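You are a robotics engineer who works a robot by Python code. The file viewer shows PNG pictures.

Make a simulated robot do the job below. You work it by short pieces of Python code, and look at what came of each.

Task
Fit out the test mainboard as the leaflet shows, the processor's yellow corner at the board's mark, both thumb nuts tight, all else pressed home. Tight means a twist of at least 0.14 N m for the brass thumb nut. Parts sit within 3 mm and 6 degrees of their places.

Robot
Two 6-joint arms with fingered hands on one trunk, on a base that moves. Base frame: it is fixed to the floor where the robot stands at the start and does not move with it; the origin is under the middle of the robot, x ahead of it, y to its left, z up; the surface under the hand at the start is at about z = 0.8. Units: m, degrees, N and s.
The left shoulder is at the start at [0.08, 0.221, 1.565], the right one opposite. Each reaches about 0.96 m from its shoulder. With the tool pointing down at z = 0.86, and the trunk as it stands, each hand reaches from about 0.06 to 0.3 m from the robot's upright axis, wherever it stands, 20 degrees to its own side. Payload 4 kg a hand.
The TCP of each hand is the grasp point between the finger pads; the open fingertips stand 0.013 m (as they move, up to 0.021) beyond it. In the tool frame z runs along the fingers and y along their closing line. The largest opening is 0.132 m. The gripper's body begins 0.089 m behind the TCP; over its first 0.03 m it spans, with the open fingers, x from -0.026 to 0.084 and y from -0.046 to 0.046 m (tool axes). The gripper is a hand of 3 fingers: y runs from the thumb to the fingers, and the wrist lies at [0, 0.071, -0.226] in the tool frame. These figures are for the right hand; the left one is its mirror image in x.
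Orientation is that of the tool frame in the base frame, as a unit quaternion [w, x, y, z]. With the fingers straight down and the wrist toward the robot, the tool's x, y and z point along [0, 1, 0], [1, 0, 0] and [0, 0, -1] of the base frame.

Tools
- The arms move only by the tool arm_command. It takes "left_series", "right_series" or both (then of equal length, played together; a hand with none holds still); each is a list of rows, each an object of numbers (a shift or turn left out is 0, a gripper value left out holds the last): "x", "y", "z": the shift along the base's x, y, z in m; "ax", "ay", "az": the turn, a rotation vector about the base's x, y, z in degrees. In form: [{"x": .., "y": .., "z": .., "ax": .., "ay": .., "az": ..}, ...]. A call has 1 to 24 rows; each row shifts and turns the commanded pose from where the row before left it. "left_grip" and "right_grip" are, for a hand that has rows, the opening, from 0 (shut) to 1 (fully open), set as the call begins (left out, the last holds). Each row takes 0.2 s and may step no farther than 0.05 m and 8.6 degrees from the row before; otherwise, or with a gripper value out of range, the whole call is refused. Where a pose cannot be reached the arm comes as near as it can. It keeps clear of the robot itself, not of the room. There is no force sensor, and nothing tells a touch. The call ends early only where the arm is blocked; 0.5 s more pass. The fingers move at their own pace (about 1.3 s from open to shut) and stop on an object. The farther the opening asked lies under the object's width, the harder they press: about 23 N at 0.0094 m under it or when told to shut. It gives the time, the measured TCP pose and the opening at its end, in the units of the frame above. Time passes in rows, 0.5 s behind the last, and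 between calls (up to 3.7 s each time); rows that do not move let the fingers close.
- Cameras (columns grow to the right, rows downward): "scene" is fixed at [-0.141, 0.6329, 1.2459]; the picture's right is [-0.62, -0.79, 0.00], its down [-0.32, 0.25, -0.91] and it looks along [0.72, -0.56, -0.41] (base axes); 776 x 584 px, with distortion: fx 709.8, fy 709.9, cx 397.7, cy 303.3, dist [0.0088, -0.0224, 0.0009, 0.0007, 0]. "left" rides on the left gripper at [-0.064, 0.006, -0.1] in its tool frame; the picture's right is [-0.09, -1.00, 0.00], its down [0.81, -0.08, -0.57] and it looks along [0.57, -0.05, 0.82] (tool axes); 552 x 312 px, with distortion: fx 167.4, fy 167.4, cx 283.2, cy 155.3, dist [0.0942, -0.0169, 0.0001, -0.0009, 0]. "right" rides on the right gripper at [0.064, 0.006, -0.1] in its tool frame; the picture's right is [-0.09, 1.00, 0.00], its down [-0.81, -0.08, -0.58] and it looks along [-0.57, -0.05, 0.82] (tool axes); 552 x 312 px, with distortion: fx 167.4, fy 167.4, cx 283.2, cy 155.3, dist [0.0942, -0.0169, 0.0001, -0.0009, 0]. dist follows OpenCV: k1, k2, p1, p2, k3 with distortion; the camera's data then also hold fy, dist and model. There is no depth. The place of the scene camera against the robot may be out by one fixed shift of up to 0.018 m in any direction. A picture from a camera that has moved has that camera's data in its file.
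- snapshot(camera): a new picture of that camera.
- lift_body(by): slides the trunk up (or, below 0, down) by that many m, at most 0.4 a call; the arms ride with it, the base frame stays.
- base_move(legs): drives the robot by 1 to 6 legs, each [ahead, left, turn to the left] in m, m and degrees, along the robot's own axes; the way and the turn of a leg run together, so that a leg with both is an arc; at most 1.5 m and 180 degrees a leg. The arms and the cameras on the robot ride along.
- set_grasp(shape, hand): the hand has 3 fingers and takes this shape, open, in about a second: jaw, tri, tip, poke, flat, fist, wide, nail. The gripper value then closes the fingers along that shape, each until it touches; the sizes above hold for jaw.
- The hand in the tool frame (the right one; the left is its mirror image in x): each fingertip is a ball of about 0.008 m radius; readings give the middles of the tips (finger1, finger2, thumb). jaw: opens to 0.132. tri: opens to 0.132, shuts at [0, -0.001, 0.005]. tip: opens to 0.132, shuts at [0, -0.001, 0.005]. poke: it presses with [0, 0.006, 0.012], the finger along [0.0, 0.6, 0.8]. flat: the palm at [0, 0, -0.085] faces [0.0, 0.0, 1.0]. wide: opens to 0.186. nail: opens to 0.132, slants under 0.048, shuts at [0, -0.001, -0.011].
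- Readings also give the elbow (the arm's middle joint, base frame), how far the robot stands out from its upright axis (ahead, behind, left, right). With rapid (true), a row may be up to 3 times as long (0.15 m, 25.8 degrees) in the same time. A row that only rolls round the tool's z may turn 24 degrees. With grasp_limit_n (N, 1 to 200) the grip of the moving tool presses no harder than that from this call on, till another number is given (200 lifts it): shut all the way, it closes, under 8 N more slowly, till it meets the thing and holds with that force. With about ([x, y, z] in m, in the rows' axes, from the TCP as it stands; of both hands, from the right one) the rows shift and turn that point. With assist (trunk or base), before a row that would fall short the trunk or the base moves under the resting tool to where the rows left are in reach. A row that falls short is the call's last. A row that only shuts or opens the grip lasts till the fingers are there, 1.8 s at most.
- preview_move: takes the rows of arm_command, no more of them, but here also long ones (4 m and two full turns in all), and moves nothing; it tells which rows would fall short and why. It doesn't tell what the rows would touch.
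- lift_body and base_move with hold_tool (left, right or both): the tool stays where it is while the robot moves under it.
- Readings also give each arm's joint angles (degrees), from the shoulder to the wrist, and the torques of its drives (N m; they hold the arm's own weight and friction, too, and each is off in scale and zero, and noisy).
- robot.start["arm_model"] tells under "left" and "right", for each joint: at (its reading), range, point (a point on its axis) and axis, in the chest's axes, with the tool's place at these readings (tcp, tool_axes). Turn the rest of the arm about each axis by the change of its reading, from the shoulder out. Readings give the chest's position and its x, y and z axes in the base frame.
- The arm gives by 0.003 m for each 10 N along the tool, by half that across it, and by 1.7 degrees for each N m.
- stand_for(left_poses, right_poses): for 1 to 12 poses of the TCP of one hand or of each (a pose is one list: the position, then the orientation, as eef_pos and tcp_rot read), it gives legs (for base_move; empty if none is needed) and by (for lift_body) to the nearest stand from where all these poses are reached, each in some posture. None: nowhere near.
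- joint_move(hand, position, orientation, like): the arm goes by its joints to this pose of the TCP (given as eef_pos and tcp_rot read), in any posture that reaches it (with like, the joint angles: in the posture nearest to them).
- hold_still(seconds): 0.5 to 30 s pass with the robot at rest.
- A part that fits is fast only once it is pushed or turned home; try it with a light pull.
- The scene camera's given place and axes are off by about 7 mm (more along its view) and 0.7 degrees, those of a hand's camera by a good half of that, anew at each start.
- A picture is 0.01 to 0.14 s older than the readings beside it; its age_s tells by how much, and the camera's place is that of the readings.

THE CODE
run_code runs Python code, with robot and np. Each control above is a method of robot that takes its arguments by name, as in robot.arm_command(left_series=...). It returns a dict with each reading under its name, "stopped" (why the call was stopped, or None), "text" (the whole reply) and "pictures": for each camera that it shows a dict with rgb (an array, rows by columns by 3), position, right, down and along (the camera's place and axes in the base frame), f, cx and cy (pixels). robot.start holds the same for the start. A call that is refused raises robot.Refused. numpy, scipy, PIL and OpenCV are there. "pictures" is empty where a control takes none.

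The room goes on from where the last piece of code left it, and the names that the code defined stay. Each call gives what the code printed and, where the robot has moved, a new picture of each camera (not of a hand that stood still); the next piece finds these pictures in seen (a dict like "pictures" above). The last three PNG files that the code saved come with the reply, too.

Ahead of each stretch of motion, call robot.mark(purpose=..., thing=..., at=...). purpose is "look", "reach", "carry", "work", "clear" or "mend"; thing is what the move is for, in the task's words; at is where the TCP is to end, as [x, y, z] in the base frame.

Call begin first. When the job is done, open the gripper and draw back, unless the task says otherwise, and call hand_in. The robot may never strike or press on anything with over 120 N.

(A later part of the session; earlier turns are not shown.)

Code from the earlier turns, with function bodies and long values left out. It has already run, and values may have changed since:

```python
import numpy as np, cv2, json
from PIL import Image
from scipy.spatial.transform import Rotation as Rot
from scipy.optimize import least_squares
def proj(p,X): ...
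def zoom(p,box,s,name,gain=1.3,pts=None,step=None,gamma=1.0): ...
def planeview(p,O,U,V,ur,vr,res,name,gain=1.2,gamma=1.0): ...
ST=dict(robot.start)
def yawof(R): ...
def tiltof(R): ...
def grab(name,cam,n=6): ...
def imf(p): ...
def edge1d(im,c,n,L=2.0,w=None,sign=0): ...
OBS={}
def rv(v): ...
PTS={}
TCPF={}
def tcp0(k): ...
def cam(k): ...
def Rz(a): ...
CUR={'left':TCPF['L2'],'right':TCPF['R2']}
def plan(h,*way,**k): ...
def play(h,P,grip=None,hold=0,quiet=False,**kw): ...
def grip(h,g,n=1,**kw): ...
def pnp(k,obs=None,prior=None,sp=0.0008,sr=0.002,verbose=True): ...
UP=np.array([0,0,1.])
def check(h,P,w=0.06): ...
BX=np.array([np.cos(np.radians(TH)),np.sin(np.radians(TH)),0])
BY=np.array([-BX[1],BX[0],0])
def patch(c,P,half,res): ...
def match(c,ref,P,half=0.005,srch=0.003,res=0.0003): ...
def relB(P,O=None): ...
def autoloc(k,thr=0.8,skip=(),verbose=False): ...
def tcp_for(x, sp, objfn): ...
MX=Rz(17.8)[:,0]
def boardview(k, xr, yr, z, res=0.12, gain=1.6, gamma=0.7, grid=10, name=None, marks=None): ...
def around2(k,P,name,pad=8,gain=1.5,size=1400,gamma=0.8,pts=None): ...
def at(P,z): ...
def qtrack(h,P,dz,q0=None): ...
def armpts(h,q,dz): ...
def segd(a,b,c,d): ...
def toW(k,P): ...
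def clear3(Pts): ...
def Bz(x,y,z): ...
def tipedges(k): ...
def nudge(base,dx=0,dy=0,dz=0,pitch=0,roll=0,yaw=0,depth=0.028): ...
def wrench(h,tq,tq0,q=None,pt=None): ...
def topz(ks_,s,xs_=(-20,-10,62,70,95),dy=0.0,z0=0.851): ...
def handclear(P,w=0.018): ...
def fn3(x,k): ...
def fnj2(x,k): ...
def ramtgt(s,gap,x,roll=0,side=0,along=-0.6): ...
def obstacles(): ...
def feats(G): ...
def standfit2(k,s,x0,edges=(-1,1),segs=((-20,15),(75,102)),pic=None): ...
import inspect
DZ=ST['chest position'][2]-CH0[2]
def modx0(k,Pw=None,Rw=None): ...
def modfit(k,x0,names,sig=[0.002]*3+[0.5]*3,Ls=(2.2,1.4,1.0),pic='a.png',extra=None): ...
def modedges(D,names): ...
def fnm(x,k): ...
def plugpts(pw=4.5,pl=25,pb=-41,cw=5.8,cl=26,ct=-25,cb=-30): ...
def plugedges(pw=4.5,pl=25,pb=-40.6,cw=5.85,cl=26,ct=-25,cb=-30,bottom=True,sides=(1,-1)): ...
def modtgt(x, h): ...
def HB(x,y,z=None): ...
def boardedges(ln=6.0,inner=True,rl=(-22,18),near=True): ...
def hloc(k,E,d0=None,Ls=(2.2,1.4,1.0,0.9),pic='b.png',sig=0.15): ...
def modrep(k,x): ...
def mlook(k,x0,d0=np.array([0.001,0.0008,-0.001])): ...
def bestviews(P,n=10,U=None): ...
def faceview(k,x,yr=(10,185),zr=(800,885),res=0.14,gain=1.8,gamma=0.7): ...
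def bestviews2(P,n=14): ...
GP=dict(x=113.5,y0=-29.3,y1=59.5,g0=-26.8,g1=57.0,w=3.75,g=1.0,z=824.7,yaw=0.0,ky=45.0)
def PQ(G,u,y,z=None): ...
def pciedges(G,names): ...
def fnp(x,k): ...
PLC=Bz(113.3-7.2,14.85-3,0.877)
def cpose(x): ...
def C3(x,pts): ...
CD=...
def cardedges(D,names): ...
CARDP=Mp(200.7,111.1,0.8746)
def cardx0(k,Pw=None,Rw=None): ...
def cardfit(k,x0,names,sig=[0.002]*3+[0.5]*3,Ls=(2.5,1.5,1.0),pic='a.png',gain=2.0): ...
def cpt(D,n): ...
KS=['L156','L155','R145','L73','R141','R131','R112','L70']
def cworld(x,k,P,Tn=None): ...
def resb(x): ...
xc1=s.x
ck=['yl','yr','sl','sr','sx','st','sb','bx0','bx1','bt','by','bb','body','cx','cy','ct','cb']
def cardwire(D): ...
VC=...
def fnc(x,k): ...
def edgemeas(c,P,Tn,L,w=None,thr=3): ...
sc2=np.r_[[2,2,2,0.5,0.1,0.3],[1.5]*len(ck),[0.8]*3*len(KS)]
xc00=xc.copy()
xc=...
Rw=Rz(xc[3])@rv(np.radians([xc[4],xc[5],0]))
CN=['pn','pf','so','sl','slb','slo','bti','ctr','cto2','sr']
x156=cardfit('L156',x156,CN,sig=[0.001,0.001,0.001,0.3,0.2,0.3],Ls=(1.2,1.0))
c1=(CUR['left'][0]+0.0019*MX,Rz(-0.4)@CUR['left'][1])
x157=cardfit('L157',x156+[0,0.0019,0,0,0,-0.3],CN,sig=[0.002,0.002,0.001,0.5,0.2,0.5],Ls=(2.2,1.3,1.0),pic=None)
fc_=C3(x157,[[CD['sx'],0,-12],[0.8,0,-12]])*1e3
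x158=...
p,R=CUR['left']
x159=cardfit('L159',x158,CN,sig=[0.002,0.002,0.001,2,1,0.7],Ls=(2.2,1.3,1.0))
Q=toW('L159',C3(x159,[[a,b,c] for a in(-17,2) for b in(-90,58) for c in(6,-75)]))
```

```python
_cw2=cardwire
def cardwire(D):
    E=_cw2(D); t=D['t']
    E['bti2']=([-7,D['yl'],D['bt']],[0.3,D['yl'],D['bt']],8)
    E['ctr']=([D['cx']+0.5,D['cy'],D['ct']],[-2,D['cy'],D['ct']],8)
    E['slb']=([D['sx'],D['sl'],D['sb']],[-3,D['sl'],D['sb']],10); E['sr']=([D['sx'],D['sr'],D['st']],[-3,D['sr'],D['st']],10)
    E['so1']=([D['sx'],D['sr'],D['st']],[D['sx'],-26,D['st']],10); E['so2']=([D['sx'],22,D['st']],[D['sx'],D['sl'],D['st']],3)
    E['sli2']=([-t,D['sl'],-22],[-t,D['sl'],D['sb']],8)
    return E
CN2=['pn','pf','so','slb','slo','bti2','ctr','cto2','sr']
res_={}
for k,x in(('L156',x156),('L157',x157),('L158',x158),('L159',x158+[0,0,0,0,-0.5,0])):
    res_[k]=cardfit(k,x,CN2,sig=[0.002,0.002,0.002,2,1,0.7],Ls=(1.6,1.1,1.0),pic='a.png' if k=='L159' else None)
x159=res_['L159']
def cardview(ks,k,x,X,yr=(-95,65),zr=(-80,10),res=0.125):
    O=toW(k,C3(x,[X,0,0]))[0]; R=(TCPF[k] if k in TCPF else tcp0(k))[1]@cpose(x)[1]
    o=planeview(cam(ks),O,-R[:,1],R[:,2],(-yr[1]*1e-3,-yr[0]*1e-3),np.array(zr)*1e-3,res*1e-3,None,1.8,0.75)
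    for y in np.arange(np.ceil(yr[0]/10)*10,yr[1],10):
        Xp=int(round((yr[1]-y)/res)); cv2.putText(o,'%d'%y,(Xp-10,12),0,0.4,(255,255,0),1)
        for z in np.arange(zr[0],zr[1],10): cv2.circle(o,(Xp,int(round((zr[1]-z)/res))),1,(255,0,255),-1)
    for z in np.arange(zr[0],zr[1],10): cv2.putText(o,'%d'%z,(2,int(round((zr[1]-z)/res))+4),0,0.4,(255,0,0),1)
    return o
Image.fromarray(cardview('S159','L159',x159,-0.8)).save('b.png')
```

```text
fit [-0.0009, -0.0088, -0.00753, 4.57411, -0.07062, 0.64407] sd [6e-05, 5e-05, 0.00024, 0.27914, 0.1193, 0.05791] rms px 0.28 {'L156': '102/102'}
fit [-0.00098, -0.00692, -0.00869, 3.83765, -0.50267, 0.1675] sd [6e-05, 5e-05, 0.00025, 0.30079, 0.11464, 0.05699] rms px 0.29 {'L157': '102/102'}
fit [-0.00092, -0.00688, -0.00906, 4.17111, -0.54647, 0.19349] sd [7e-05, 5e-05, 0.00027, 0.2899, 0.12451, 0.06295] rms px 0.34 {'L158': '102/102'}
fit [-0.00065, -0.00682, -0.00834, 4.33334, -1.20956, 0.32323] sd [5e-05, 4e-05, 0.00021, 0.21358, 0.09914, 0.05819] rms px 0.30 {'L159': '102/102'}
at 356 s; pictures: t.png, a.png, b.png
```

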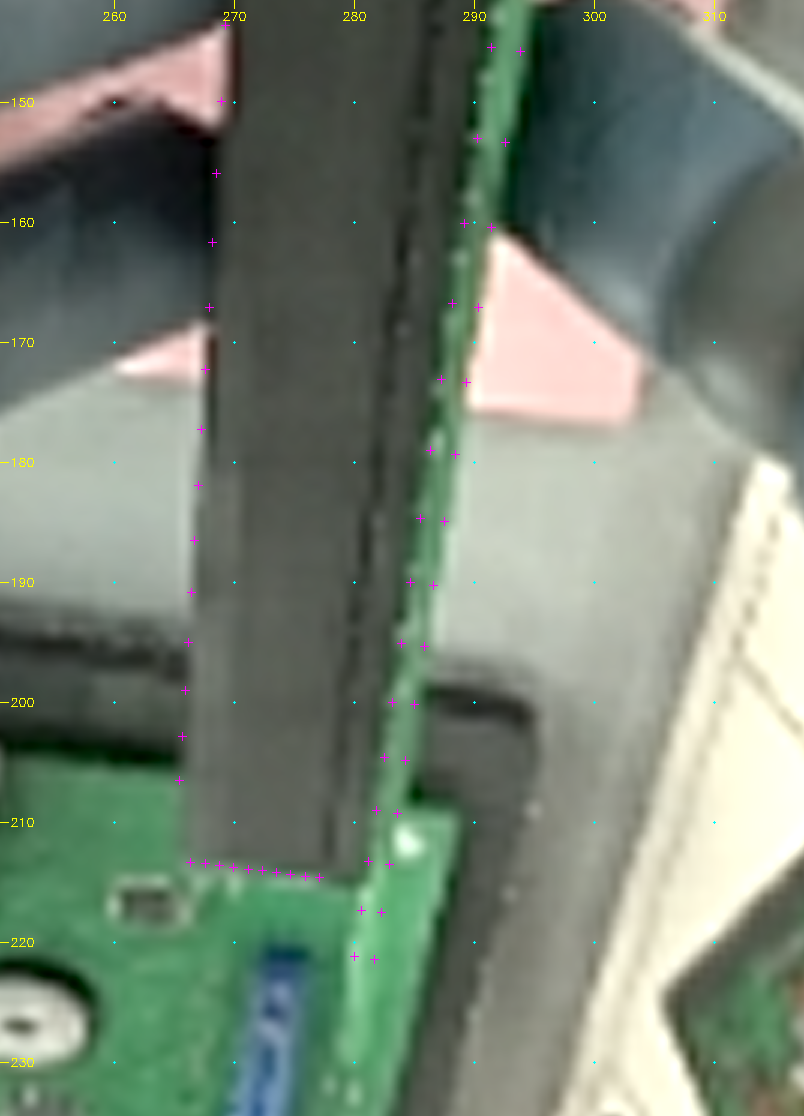

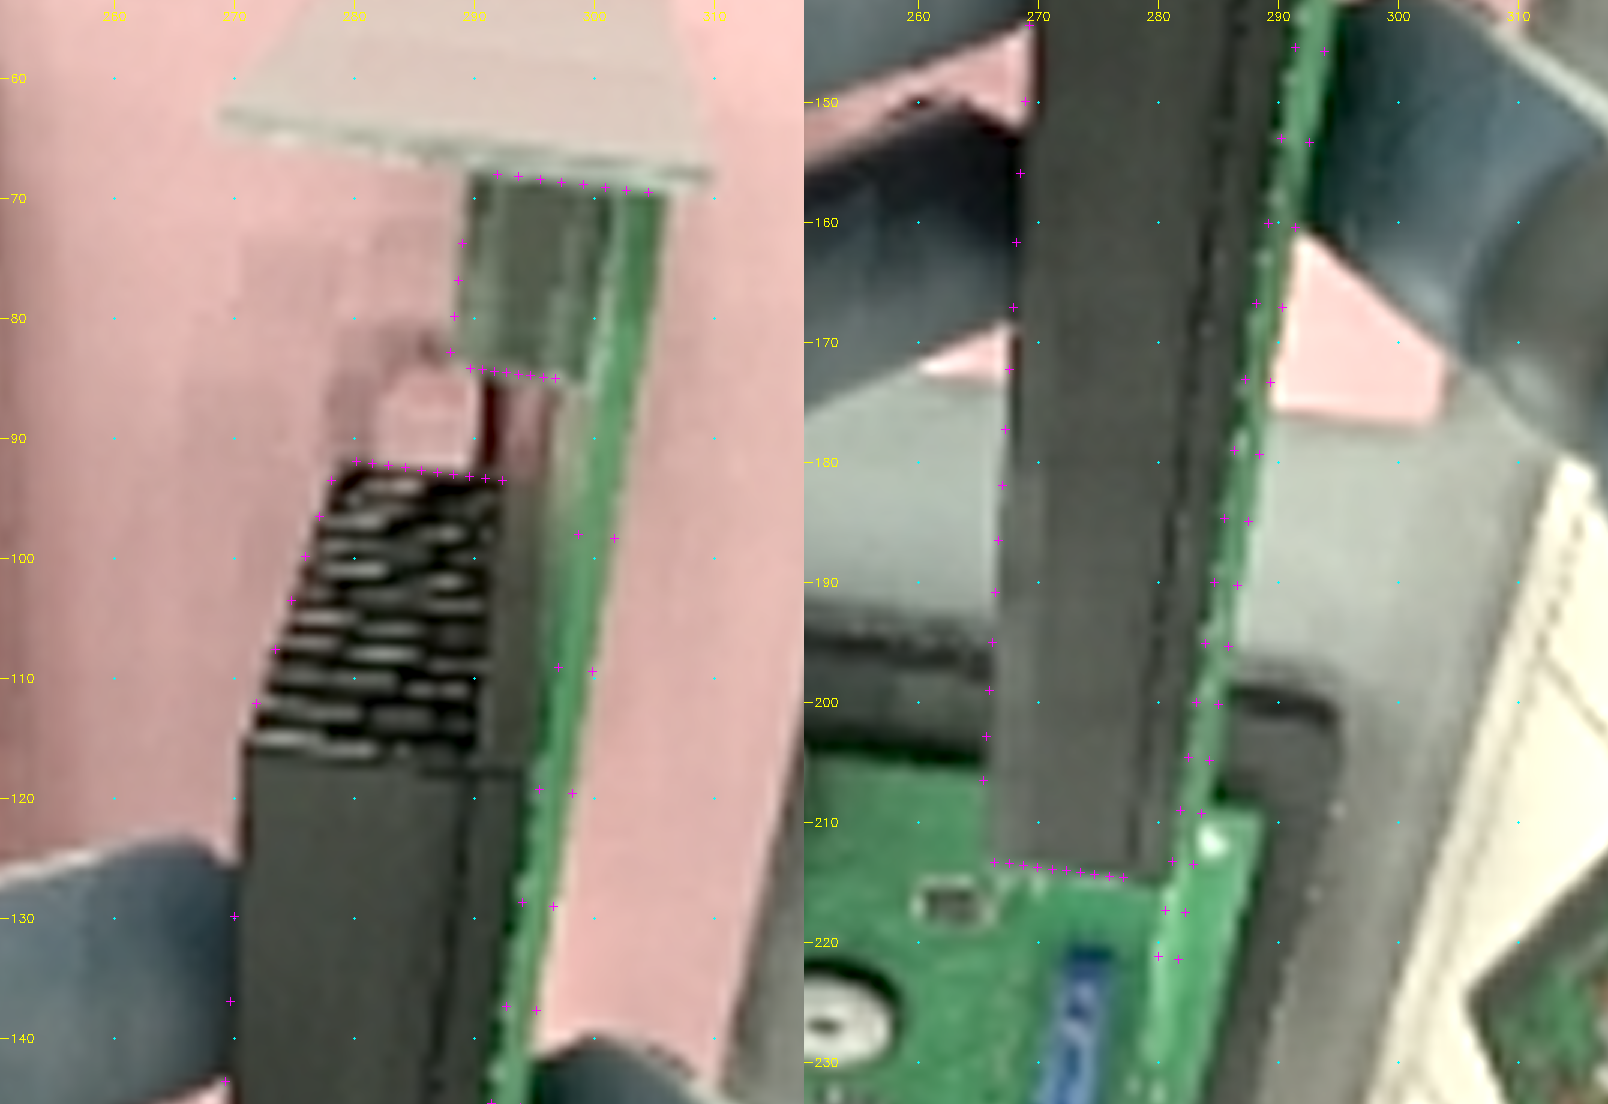

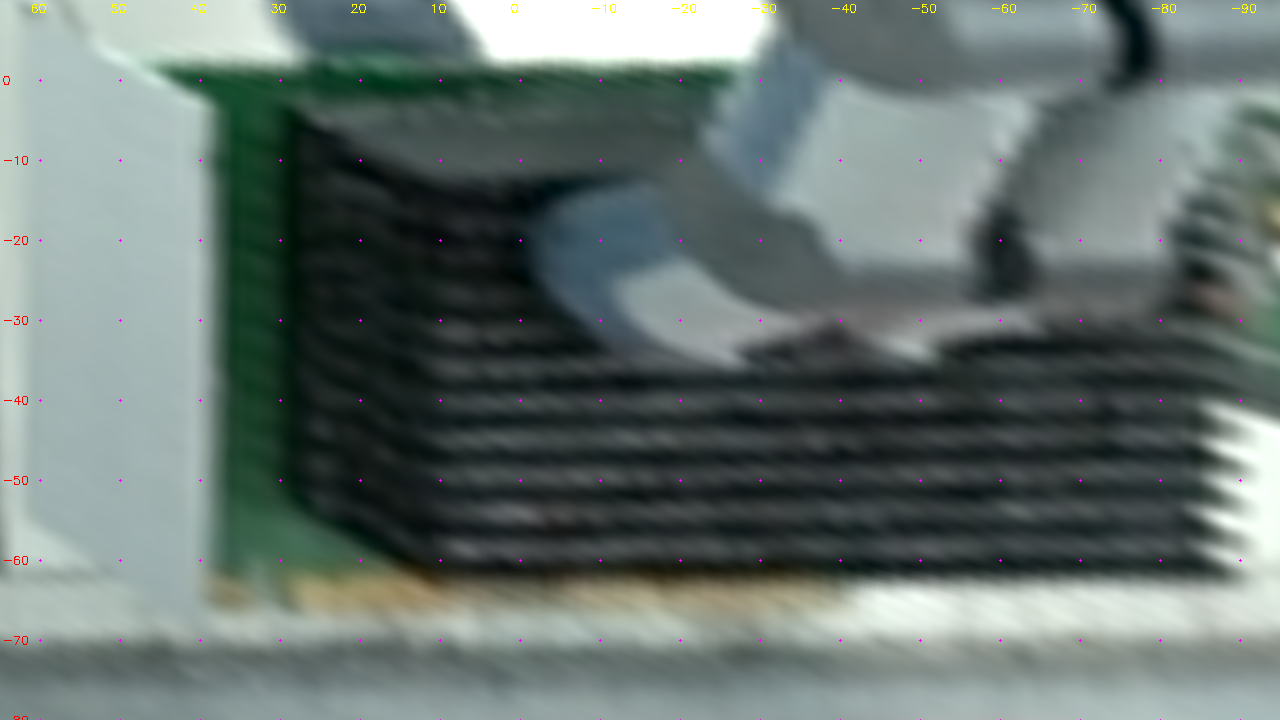

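```python
TB=-68.0; PYAW=15.6+GP['yaw']; PC0=Bz(GP['x'],(GP['g0']+GP['g1'])/2,GP['z']*1e-3)
BIAS=np.array([0,0,0,0.8,-0.28,0])
def cardtgt(x,h): return tcp_for(x,(PC0+(h-TB*1e-3)*UP,Rz(PYAW)),cpose)
tg=cardtgt(x159-BIAS,0.012); print(relB(tg[0]),yawof(tg[1]),tiltof(tg[1]),relB(CUR['left'][0]))
p,R=tcp0('L159'); dR=CUR['left'][1]@R.T; print(np.degrees(Rot.from_matrix(dR).as_rotvec()))
hv=(tg[0]+np.array([0.001,-0.0005,0.0005]),dR@tg[1])
P=plan('left',(at(hv[0],0.912)+0.10*BY,hv[1]),(at(hv[0],0.909)+0.03*BY,hv[1]),hv,blend=0.015,vs=0.04)
print(len(P)); print(qtrack('left',P,DZ).round(0)); check('left',P,0.02)
pts=C3(x159,[[a,b,c] for a,c in((0,-68),(-16,-54)) for b in(-89,-45,0,42,57)])
print([round(1e3*clear3(p+pts@R.T)) for p,R in P])
print([relB(p+C3(x159,[0,0,-68])[0]@R.T,PC0)[0].round().tolist() for p,R in P])
qL=qtrack('left',P,DZ)[-1,:7]; A=armpts('left',qL,DZ); Bp=armpts('right',np.array(ST['right_joint angles']),DZ)
print(min(segd(A[i],A[i+1],Bp[j],Bp[j+1]) for i in range(3) for j in range(3)))
```

```text
[[105.99  14.03  76.35]] 195.74491766320816 [-3.1507 -1.8449] [[108.19 274.93  85.39]]
[0.0865 0.1584 0.054 ]
10
[[ -11.    6.    0.   94.  -18.  -67. -149.    0.]
 [ -13.    6.    0.   93.  -19.  -67. -147.    0.]
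 [ -16.    8.    0.   91.  -20.  -68. -145.    0.]
 [ -20.   12.    0.   87.  -22.  -69. -141.    0.]
 [ -23.   15.    0.   82.  -24.  -69. -137.    0.]
 [ -26.   19.    0.   77.  -25.  -69. -134.    0.]
 [ -29.   23.    0.   70.  -26.  -68. -130.    0.]
 [ -32.   29.    0.   62.  -28.  -66. -126.    0.]
 [ -34.   33.    0.   54.  -30.  -64. -122.    0.]
 [ -35.   35.    0.   49.  -31.  -62. -120.    0.]]
rows 9 max [0.038 0.444] leaf (np.float64(0.065), np.float64(0.198))
every row is in reach
[0, 0, 0, 0, 0, 6, 44, 45, 21, 9]
[[4.0, 262.0, 21.0], [3.0, 250.0, 22.0], [3.0, 225.0, 23.0], [3.0, 187.0, 24.0], [2.0, 149.0, 26.0], [2.0, 111.0, 27.0], [2.0, 73.0, 27.0], [2.0, 35.0, 24.0], [2.0, 11.0, 17.0], [2.0, -0.0, 12.0]]
0.2615641814729393
at 356 s; pictures: scene
```

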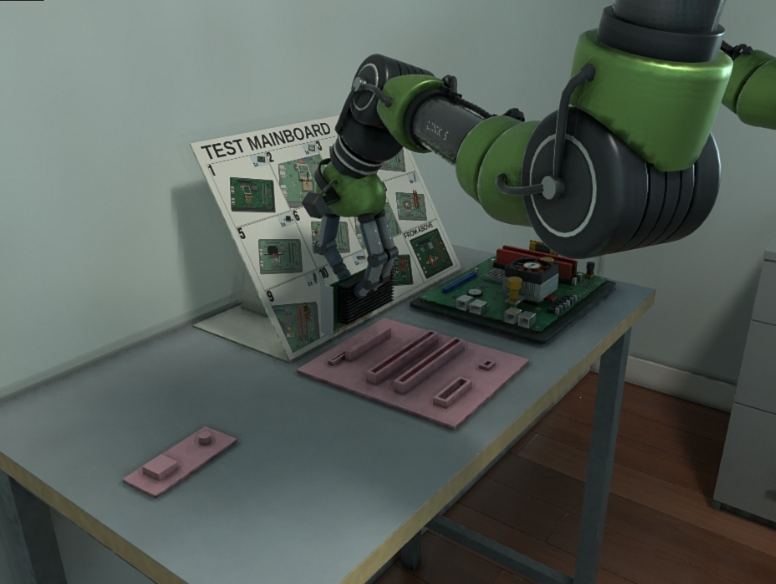

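```python
play('left',P)
grab('L160','left'); grab('S160','scene'); grab('R160','right'); print(ST['left_fingertips'])
TL0=np.array(ST['left_joint torques'])
x160=cardfit('L160',x159,CN2,sig=[0.002,0.002,0.002,2,1,0.7],Ls=(1.6,1.1,1.0))
autoloc('L160',skip=('yel','hold_c','mark'))
def cardrep(k,x):
    p,R=TCPF[k]; c,Rm=cpose(x); Rw=R@Rm
    b=toW(k,C3(x,[[0,42.6,TB],[0,-42.6,TB],[0,0,0]])); r=(b-PC0)@Rz(PYAW)*1e3
    print('tab left',(r[0]-[0,42.6,0]).round(2),'right',(r[1]+[0,42.6,0]).round(2),'top',r[2].round(2),' lean(deg) BX %.2f BY %.2f'%(np.degrees(Rw[:,2]@BX),np.degrees(Rw[:,2]@BY)))
    return r
cardrep('L160',x160-BIAS); cardrep('L160',x160)
```

```text
left t=358.5 p=[ 0.6154 -0.0952  0.8974] err(mm)=[0.5 1.2 0.6] yaw=196.00 tilt=[-3.17 -1.92] w=0.0148 q=[-34.5, 33.9, 0.0, 51.1, -30.5, -62.7, -120.3] stop=None
   > left joints allow a turn about the tool's z of: [40.0, -40.0]
[[-0.0123, 0.0135, 0.0042], [0.0123, 0.0142, 0.0051], [-0.0004, -0.0136, 0.003]]
fit [-0.00073, -0.00692, -0.00875, 4.85148, -1.30143, 0.28403] sd [6e-05, 5e-05, 0.00021, 0.24836, 0.09975, 0.05978] rms px 0.32 {'L160': '101/102'}
L160 tcp [ 0.6145 -0.096   0.8973] vs reading [-0.  -0.5 -0.4] yaw 195.94 [-3.13 -1.95] n 7 rms 0.46
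tab left [ 1.16 -0.18 13.44] right [ 1.51 -0.18 13.44] top [ 0.73 -0.18 81.43]  lean(deg) BX -0.51 BY 0.00
tab left [ 2.1   0.16 13.66] right [ 2.46  0.16 13.24] top [ 0.73 -0.18 81.43]  lean(deg) BX -1.31 BY -0.28
at 359 s; pictures: scene, left, t.png, a.png
```

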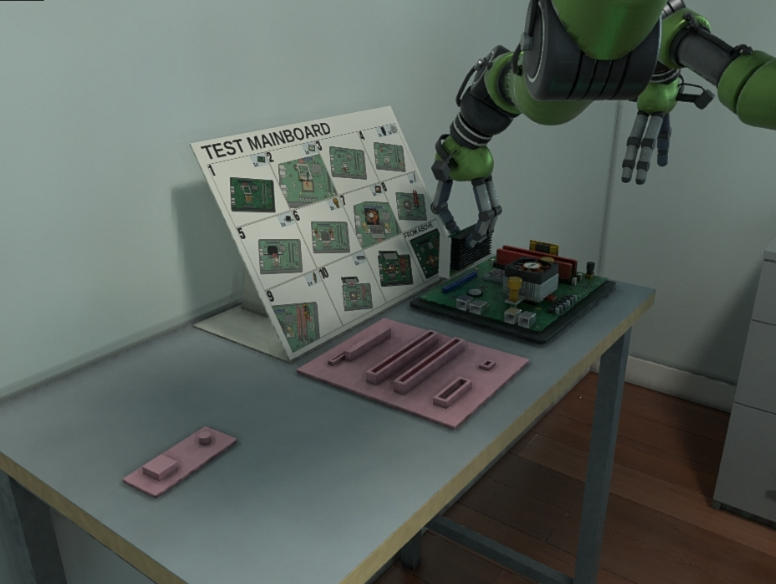

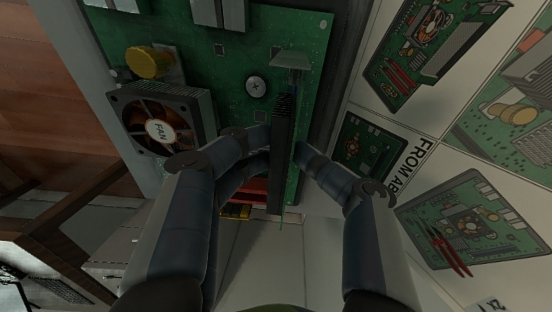

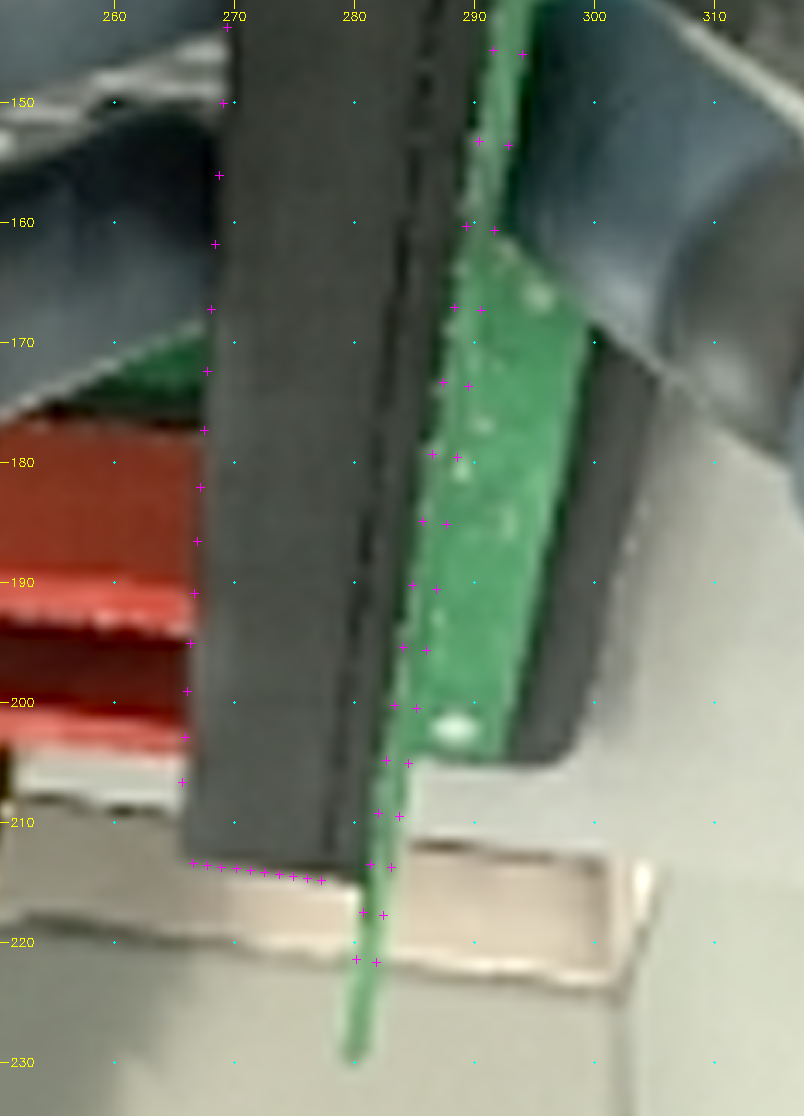

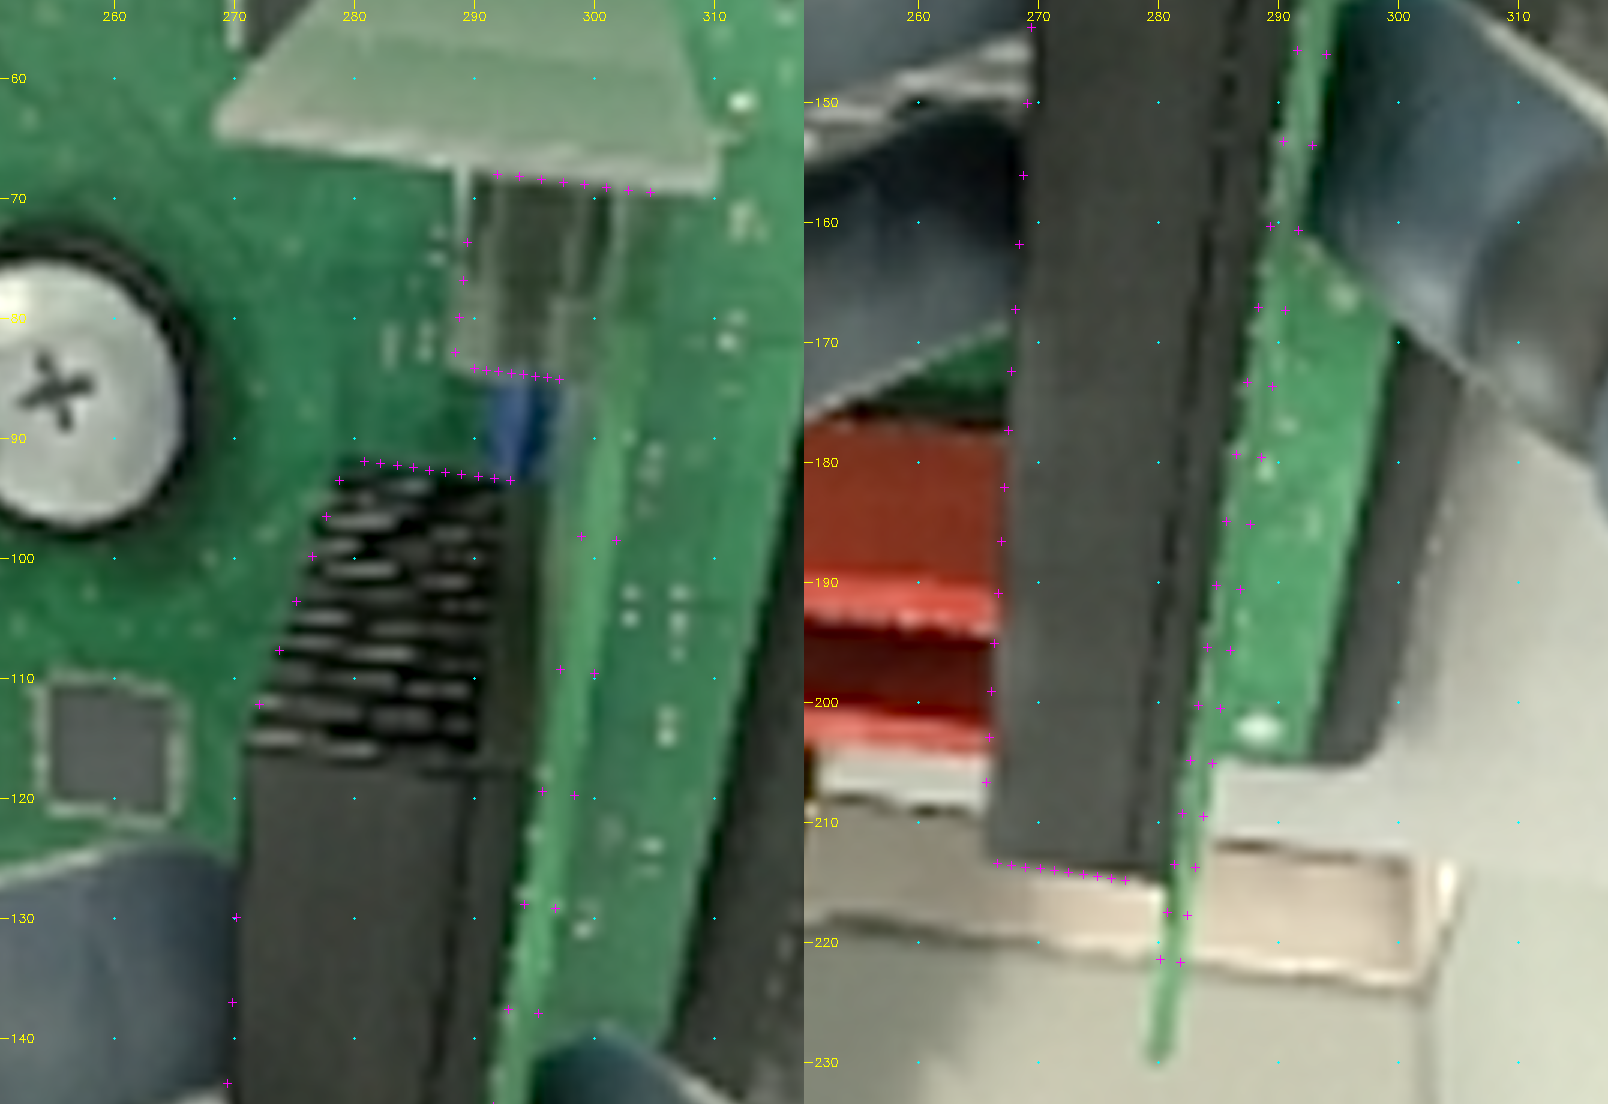

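```python
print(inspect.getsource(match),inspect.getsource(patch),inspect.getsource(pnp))
o=[np.rot90(boardview(k,(45,140),(-50,100),0.8165,res=0.125,gain=1.9)) for k in('L36','L160')]
Image.fromarray(np.vstack(o)).save('a.png')
print({n:(relB(PTS[n])[0].round(1).tolist(),np.round(proj(cam('L160'),PTS[n])[0]-OBS[n]['L160'],2).tolist()) for n in OBS if 'L160' in OBS[n]})
```

```text
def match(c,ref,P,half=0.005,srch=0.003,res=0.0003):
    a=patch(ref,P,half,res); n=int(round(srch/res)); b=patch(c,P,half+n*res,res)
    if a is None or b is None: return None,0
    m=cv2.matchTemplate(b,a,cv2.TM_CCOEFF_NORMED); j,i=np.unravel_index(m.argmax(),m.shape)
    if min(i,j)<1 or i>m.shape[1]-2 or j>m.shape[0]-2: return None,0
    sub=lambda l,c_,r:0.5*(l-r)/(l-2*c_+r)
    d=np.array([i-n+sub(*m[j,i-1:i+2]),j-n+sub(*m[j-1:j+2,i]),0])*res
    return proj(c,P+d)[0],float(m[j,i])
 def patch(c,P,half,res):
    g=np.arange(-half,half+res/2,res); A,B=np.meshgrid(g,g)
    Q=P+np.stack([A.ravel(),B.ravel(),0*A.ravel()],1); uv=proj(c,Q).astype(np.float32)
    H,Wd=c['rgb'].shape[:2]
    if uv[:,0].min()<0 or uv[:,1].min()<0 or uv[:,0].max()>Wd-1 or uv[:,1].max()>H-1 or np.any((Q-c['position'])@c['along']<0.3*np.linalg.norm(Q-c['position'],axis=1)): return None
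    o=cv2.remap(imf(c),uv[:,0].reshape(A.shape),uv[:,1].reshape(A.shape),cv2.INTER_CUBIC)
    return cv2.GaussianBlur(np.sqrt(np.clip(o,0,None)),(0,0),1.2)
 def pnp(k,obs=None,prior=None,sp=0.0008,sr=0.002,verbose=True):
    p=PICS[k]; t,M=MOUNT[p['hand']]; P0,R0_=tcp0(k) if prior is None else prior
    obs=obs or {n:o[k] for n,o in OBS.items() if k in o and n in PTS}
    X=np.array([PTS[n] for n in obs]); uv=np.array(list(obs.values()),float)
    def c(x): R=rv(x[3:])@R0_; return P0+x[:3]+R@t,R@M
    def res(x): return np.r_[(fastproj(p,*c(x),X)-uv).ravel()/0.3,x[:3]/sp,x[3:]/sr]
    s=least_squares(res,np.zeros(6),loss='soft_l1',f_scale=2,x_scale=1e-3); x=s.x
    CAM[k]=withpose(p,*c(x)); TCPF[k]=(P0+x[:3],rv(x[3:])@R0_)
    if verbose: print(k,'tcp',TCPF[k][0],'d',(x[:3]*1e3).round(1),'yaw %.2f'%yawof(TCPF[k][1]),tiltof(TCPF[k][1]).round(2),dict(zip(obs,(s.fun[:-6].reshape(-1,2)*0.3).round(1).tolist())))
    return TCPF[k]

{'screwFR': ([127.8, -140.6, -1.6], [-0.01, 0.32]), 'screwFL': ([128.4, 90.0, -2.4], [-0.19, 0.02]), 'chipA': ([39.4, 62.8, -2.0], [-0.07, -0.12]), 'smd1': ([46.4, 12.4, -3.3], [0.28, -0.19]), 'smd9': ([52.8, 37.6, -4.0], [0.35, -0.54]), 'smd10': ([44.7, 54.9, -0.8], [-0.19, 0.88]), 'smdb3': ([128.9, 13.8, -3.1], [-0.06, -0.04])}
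at 359 s; pictures: a.png
```

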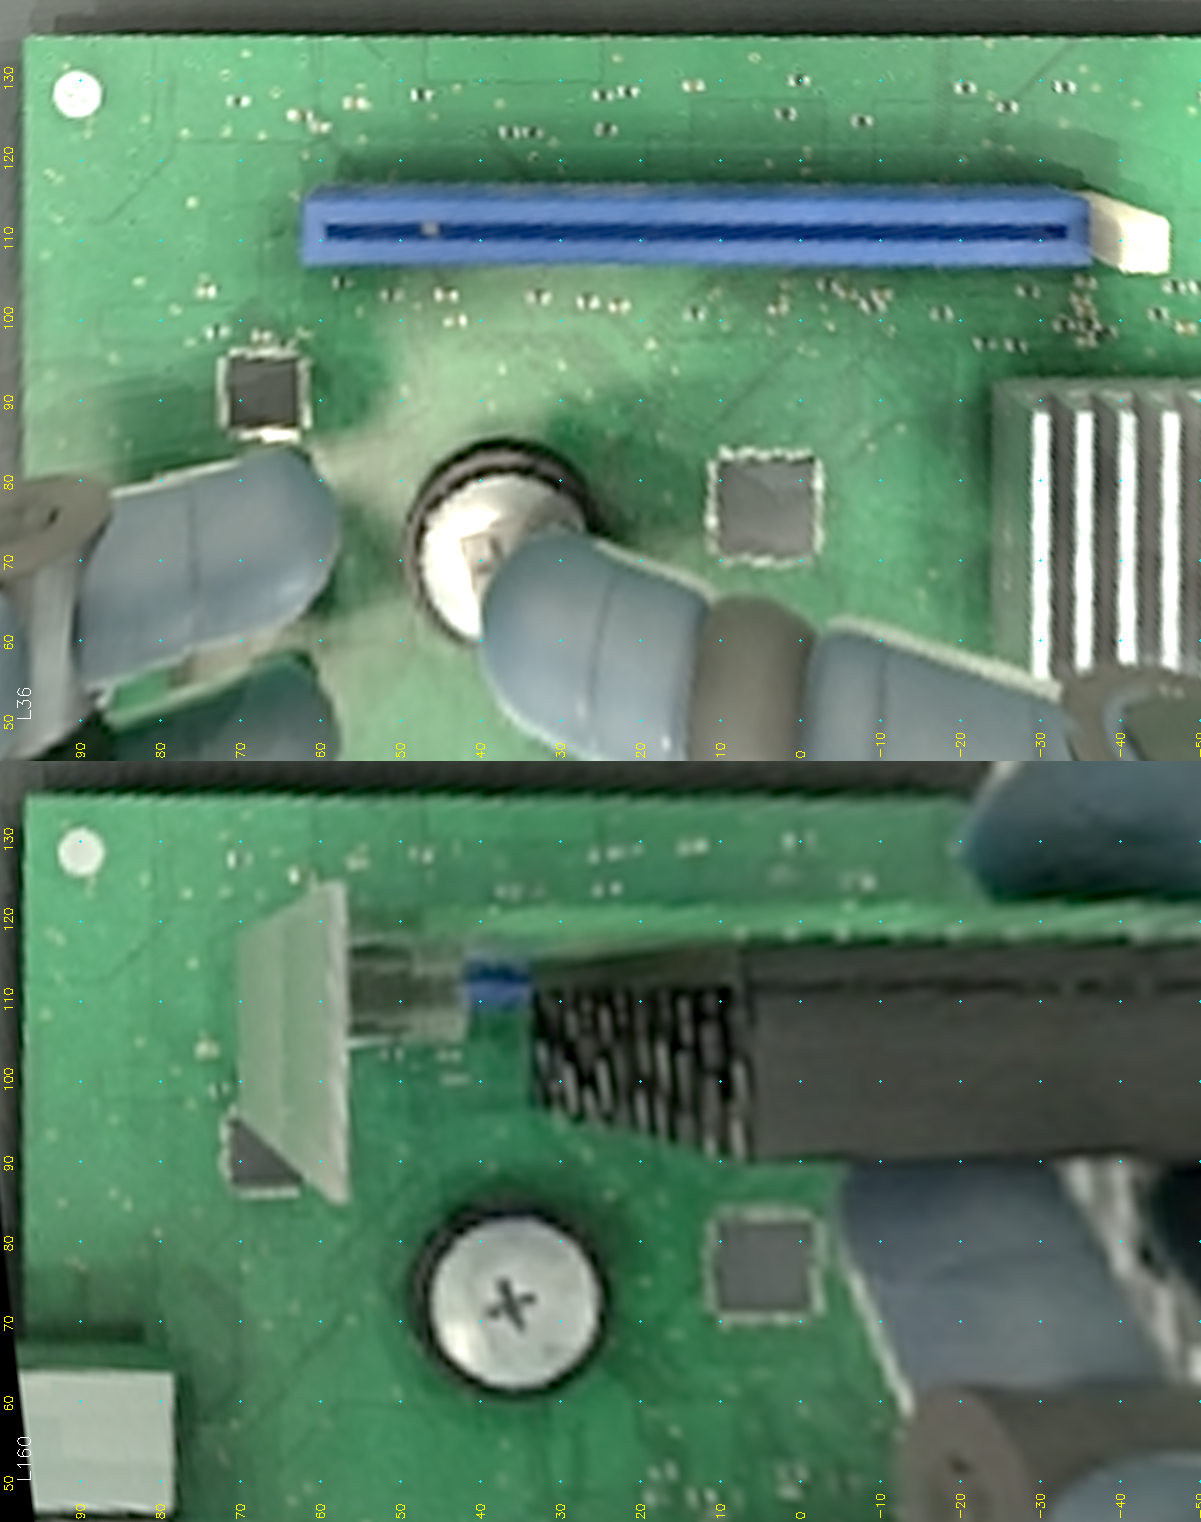

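```python
LOC=[(127.5,70,3.5),(127.3,55,2.5),(128.3,47.5,3),(123.7,35,2.5),(128.3,23,3),(126,24,3.5),(129.3,13.3,3),(128,1,3.5),(104,74.5,3),(101.5,43.5,3),(77,4.5,9),(128.3,90,5),(115,76,3),(118,93,3.5),(123.5,77,3)]
def ploc(k,ref='L36',verbose=True):
    autoloc(k,skip=('yel','hold_c','mark'))
    obs={n:o[k] for n,o in OBS.items() if k in o and n in('screwFR','chipA','smd1','smd9')}; sc_={}
    for i,(x,y,h) in enumerate(LOC):
        n='pl%d'%i; PTS[n]=Bz(x,y,0.8170 if h<5 else 0.8178); uv,s=match(cam(k),cam(ref),PTS[n],h*1e-3,srch=0.002,res=0.0002)
        if s>0.55: obs[n]=uv; sc_[n]=round(s,2)
    pnp(k,obs=obs,verbose=False,sp=0.001,sr=0.003)
    e={n:(proj(cam(k),PTS[n])[0]-uv) for n,uv in obs.items()}; obs={n:uv for n,uv in obs.items() if np.linalg.norm(e[n])<0.8}
    pnp(k,obs=obs,verbose=False,sp=0.001,sr=0.003); P,R=TCPF[k]
    print(k,'tcp',relB(P),'vs reading',((P-tcp0(k)[0])*1e3).round(2),'yaw %.2f'%yawof(R),tiltof(R).round(2),'n',len(obs),'rms %.2f'%np.sqrt(np.mean([e[n]@e[n] for n in obs])))
    if verbose: print({n:(sc_.get(n),e[n].round(1).tolist()) for n in e})
ploc('L160')
_cw3=cardwire
def cardwire(D):
    E=_cw3(D)
    E['bn']=([D['bx0'],D['by'],D['bt']],[D['bx0'],D['by'],D['bb']],10); E['bf']=([D['bx1'],D['by'],D['bt']],[D['bx1'],D['by'],D['bb']],10)
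    E['pnR2']=([-0.8,D['yr'],0],[-0.8,-74,0],4); E['pfR2']=([0.8,D['yr'],0],[0.8,-66,0],6); E['pnM']=([-0.8,-68,0],[-0.8,22,0],16)
    E['bti']=([D['bx0'],D['yl'],D['bt']],[0.5,D['yl'],D['bt']],10)
    return E
CN3=['pnR2','pfR2','pnM','pr','so1','bti','bn','bf','bb','sr','slb','ctr']
x160b=cardfit('L160',x160,CN3,sig=[0.002,0.002,0.002,2,1,0.7],Ls=(1.6,1.1,1.0))
cardrep('L160',x160b); cardrep('L160',x160-BIAS)
c=cam('L160'); Q=np.vstack([[PQ(GP,u,y) for u in(-3.65,-1,1) for y in(36,39,42)]])
Q2=toW('L160',C3(x160b,[[-0.8,y,TB] for y in(22,25,28)]))
zoom(c,(284,78,308,100),45,'b.png',gain=2.6,gamma=0.85,pts=proj(c,np.vstack([Q,Q2])),step=2)
print(proj(c,Q).round(1),proj(c,Q2).round(1))
```

```text
L160 tcp [ 0.6145 -0.096   0.8973] vs reading [ 0.  -0.5 -0.4] yaw 195.94 [-3.13 -1.95] n 7 rms 0.45
L160 tcp [[106.47  13.73  77.35]] vs reading [-0.13 -0.5  -0.44] yaw 195.90 [-3.05 -1.99] n 19 rms 0.28
{'screwFR': (None, [0.1, 0.2]), 'chipA': (None, [-0.1, -0.2]), 'smd1': (None, [0.3, -0.2]), 'smd9': (None, [0.3, -0.6]), 'pl0': (0.74, [-0.1, -0.2]), 'pl1': (0.83, [-0.0, -0.1]), 'pl2': (0.66, [-0.1, 0.2]), 'pl3': (0.56, [-0.4, 0.4]), 'pl4': (0.74, [0.0, 0.0]), 'pl5': (0.72, [-0.1, 0.0]), 'pl6': (0.84, [0.1, -0.1]), 'pl7': (0.61, [0.0, 0.0]), 'pl8': (0.84, [-0.3, 0.2]), 'pl9': (0.57, [-0.0, -0.1]), 'pl10': (0.67, [0.4, 0.4]), 'pl11': (0.98, [-0.0, 0.1]), 'pl12': (0.86, [0.1, 0.1]), 'pl13': (0.89, [-0.1, -0.0]), 'pl14': (0.92, [0.1, -0.1])}
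fit [-0.00057, -0.00698, -0.00815, 4.52338, -0.98163, 0.28262] sd [4e-05, 6e-05, 0.00012, 0.17168, 0.05609, 0.05397] rms px 0.29 {'L160': '102/102'}
tab left [ 1.7  -0.46 12.75] right [ 2.02 -0.46 12.89] top [ 0.62 -0.35 80.81]  lean(deg) BX -1.05 BY 0.10
tab left [ 1.12 -0.24 13.36] right [ 1.43 -0.24 13.45] top [ 0.59 -0.17 81.4 ]  lean(deg) BX -0.58 BY 0.06
[[291.3  93.1]
 [291.7  90. ]
 [292.1  86.7]
 [293.9  93.4]
 [294.3  90.3]
 [294.8  87.1]
 [295.9  93.7]
 [296.3  90.5]
 [296.8  87.3]] [[295.9  97.3]
 [296.4  94. ]
 [296.8  90.6]]
at 359 s; pictures: t.png, a.png, b.png
```

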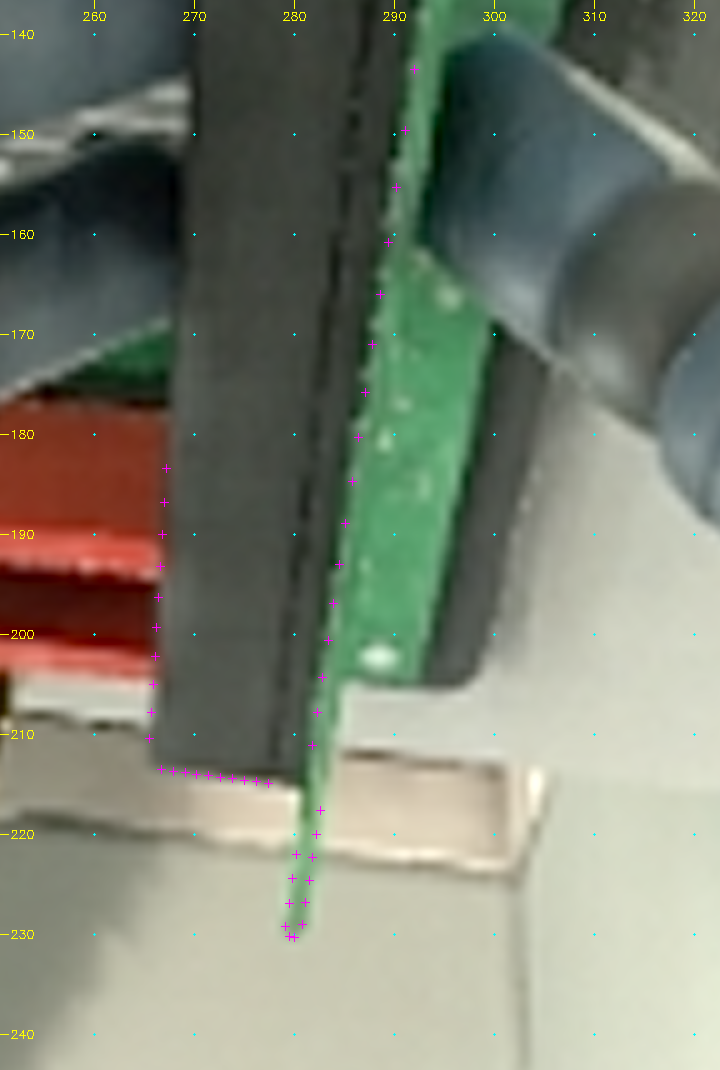

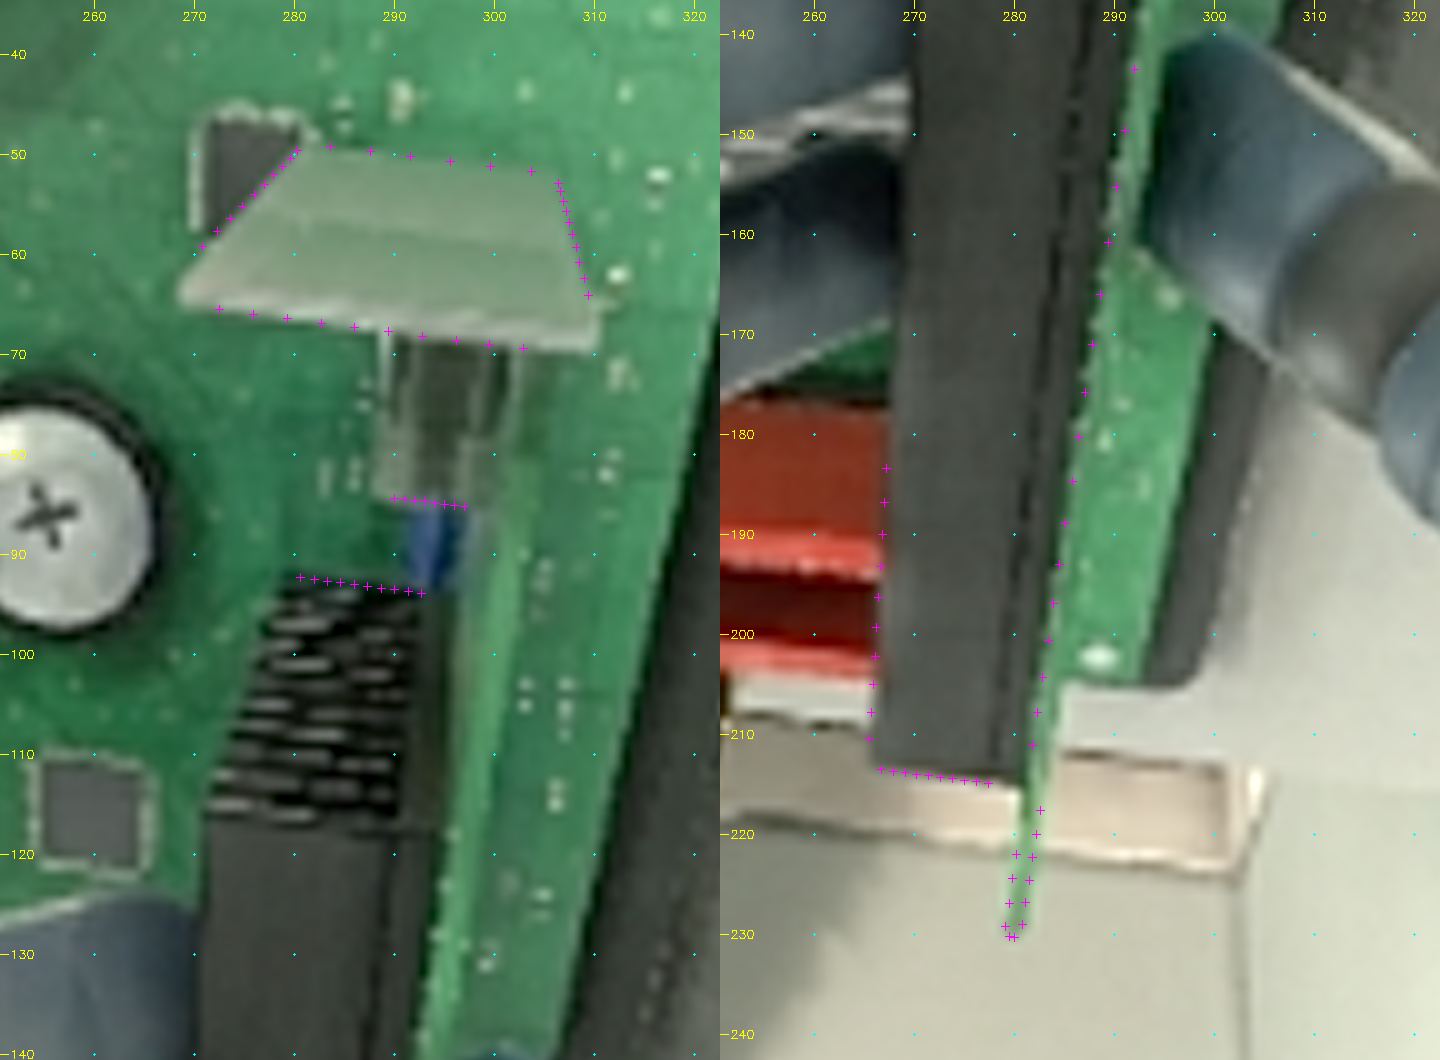

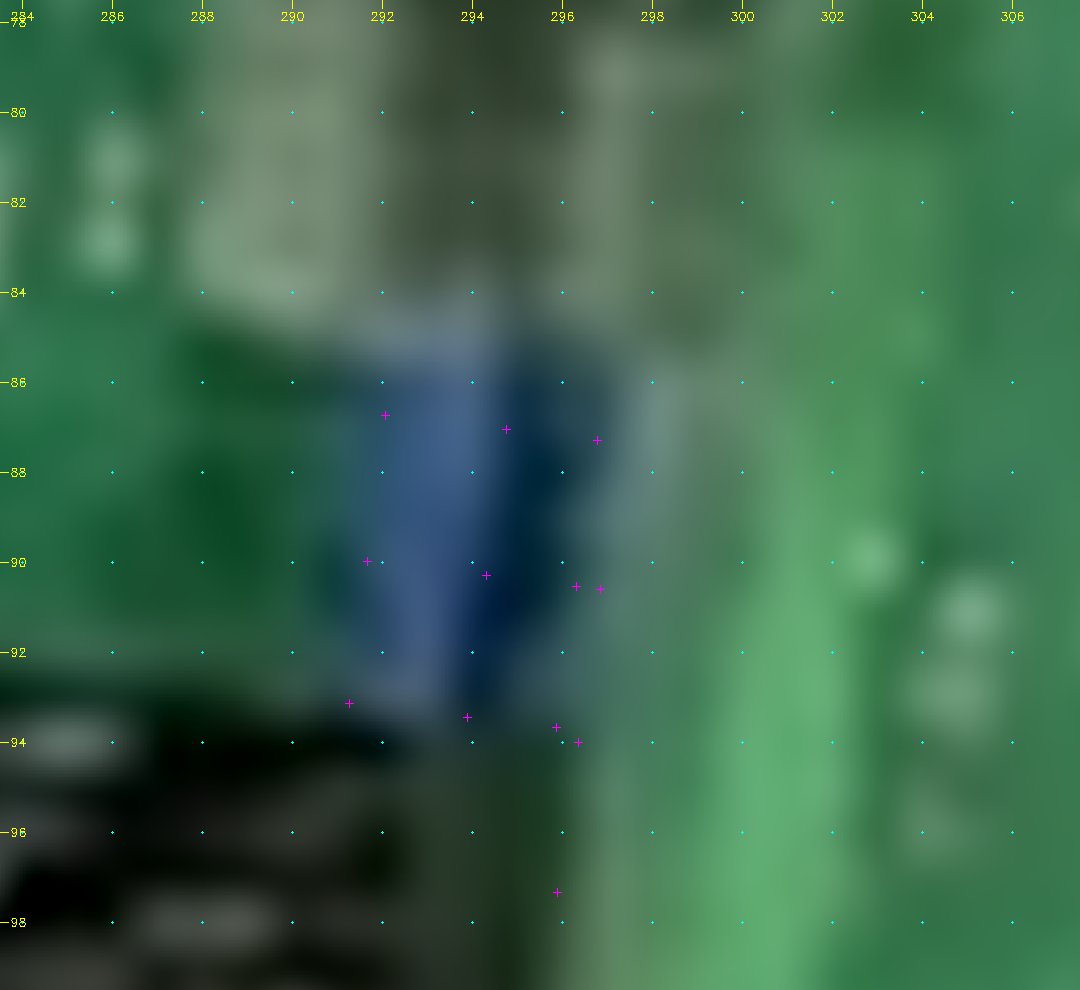

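```python
b0=CUR['left']
play('left',[b0,nudge(b0,-0.9,0.2,-5.5,pitch=0.4,yaw=-0.1,depth=0.06),nudge(b0,-1.5,0.35,-10.3,pitch=0.7,yaw=-0.2,depth=0.06)])
def clook(k,x0,sig=[0.002,0.002,0.002,2,1,0.7],Ls=(1.6,1.1,1.0),pic=None):
    grab(k,'left'); ploc(k,verbose=False)
    x=cardfit(k,x0,CN3,sig=sig,Ls=Ls,pic=pic); cardrep(k,x)
    c=cam(k); Q=np.vstack([[PQ(GP,u,y) for u in(-3.65,-1,1) for y in(36,39,42)]])
    Q2=toW(k,C3(x,[[-0.8,y,TB] for y in(22,25,28)]+[[-0.8,CD['sl'],z] for z in(-53.5,-45,-35)]))
    zoom(c,(284,80,308,104),40,'b.png',gain=2.6,gamma=0.85,pts=proj(c,np.vstack([Q,Q2])),step=2)
    print('F',wrench('left',ST['left_joint torques'],TL0,pt=PC0)[0].round(2),'tips',np.round(np.array(ST['left_fingertips'])*1e3,1).tolist())
    return x
x161=clook('L161',x160b)
grab('S161','scene')
around2('S161',np.array([Bz(113+dx,y,z) for dx in(-20,5) for y in(-80,78) for z in(0.815,0.905)]),'c.png',size=1200,gain=1.9,gamma=0.7)
```

```text
left t=359.5 p=[ 0.6125 -0.0942  0.885 ] err(mm)=[-1.5  2.  -1.5] yaw=195.91 tilt=[-3.9  -1.94] w=0.0138 q=[-34.3, 34.7, 0.0, 47.9, -30.4, -61.0, -119.6] stop=None
   > left joints allow a turn about the tool's z of: [40.0, -30.0]
L161 tcp [ 0.6132 -0.0948  0.8859] vs reading [1.1 0.1 0.5] yaw 195.91 [-3.82 -1.97] n 7 rms 0.33
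L161 tcp [[105.65  15.29  65.85]] vs reading [1.13 0.14 0.32] yaw 195.90 [-3.79 -2.04] n 17 rms 0.28
fit [-0.0005, -0.00761, -0.00772, 2.99894, -1.10565, 0.31883] sd [4e-05, 6e-05, 0.00012, 0.18628, 0.06292, 0.05477] rms px 0.29 {'L161': '102/102'}
tab left [-1.06  1.32  0.88] right [-0.85  1.32  0.63] top [ 0.49  1.13 68.74]  lean(deg) BX 1.21 BY -0.17
F [0.11 0.13 1.26 0.   0.07 0.07] tips [[-12.0, 13.1, 4.9], [12.3, 14.2, 5.1], [-0.6, -14.6, 3.8]]
at 360 s; pictures: scene, left, b.png, c.png
```

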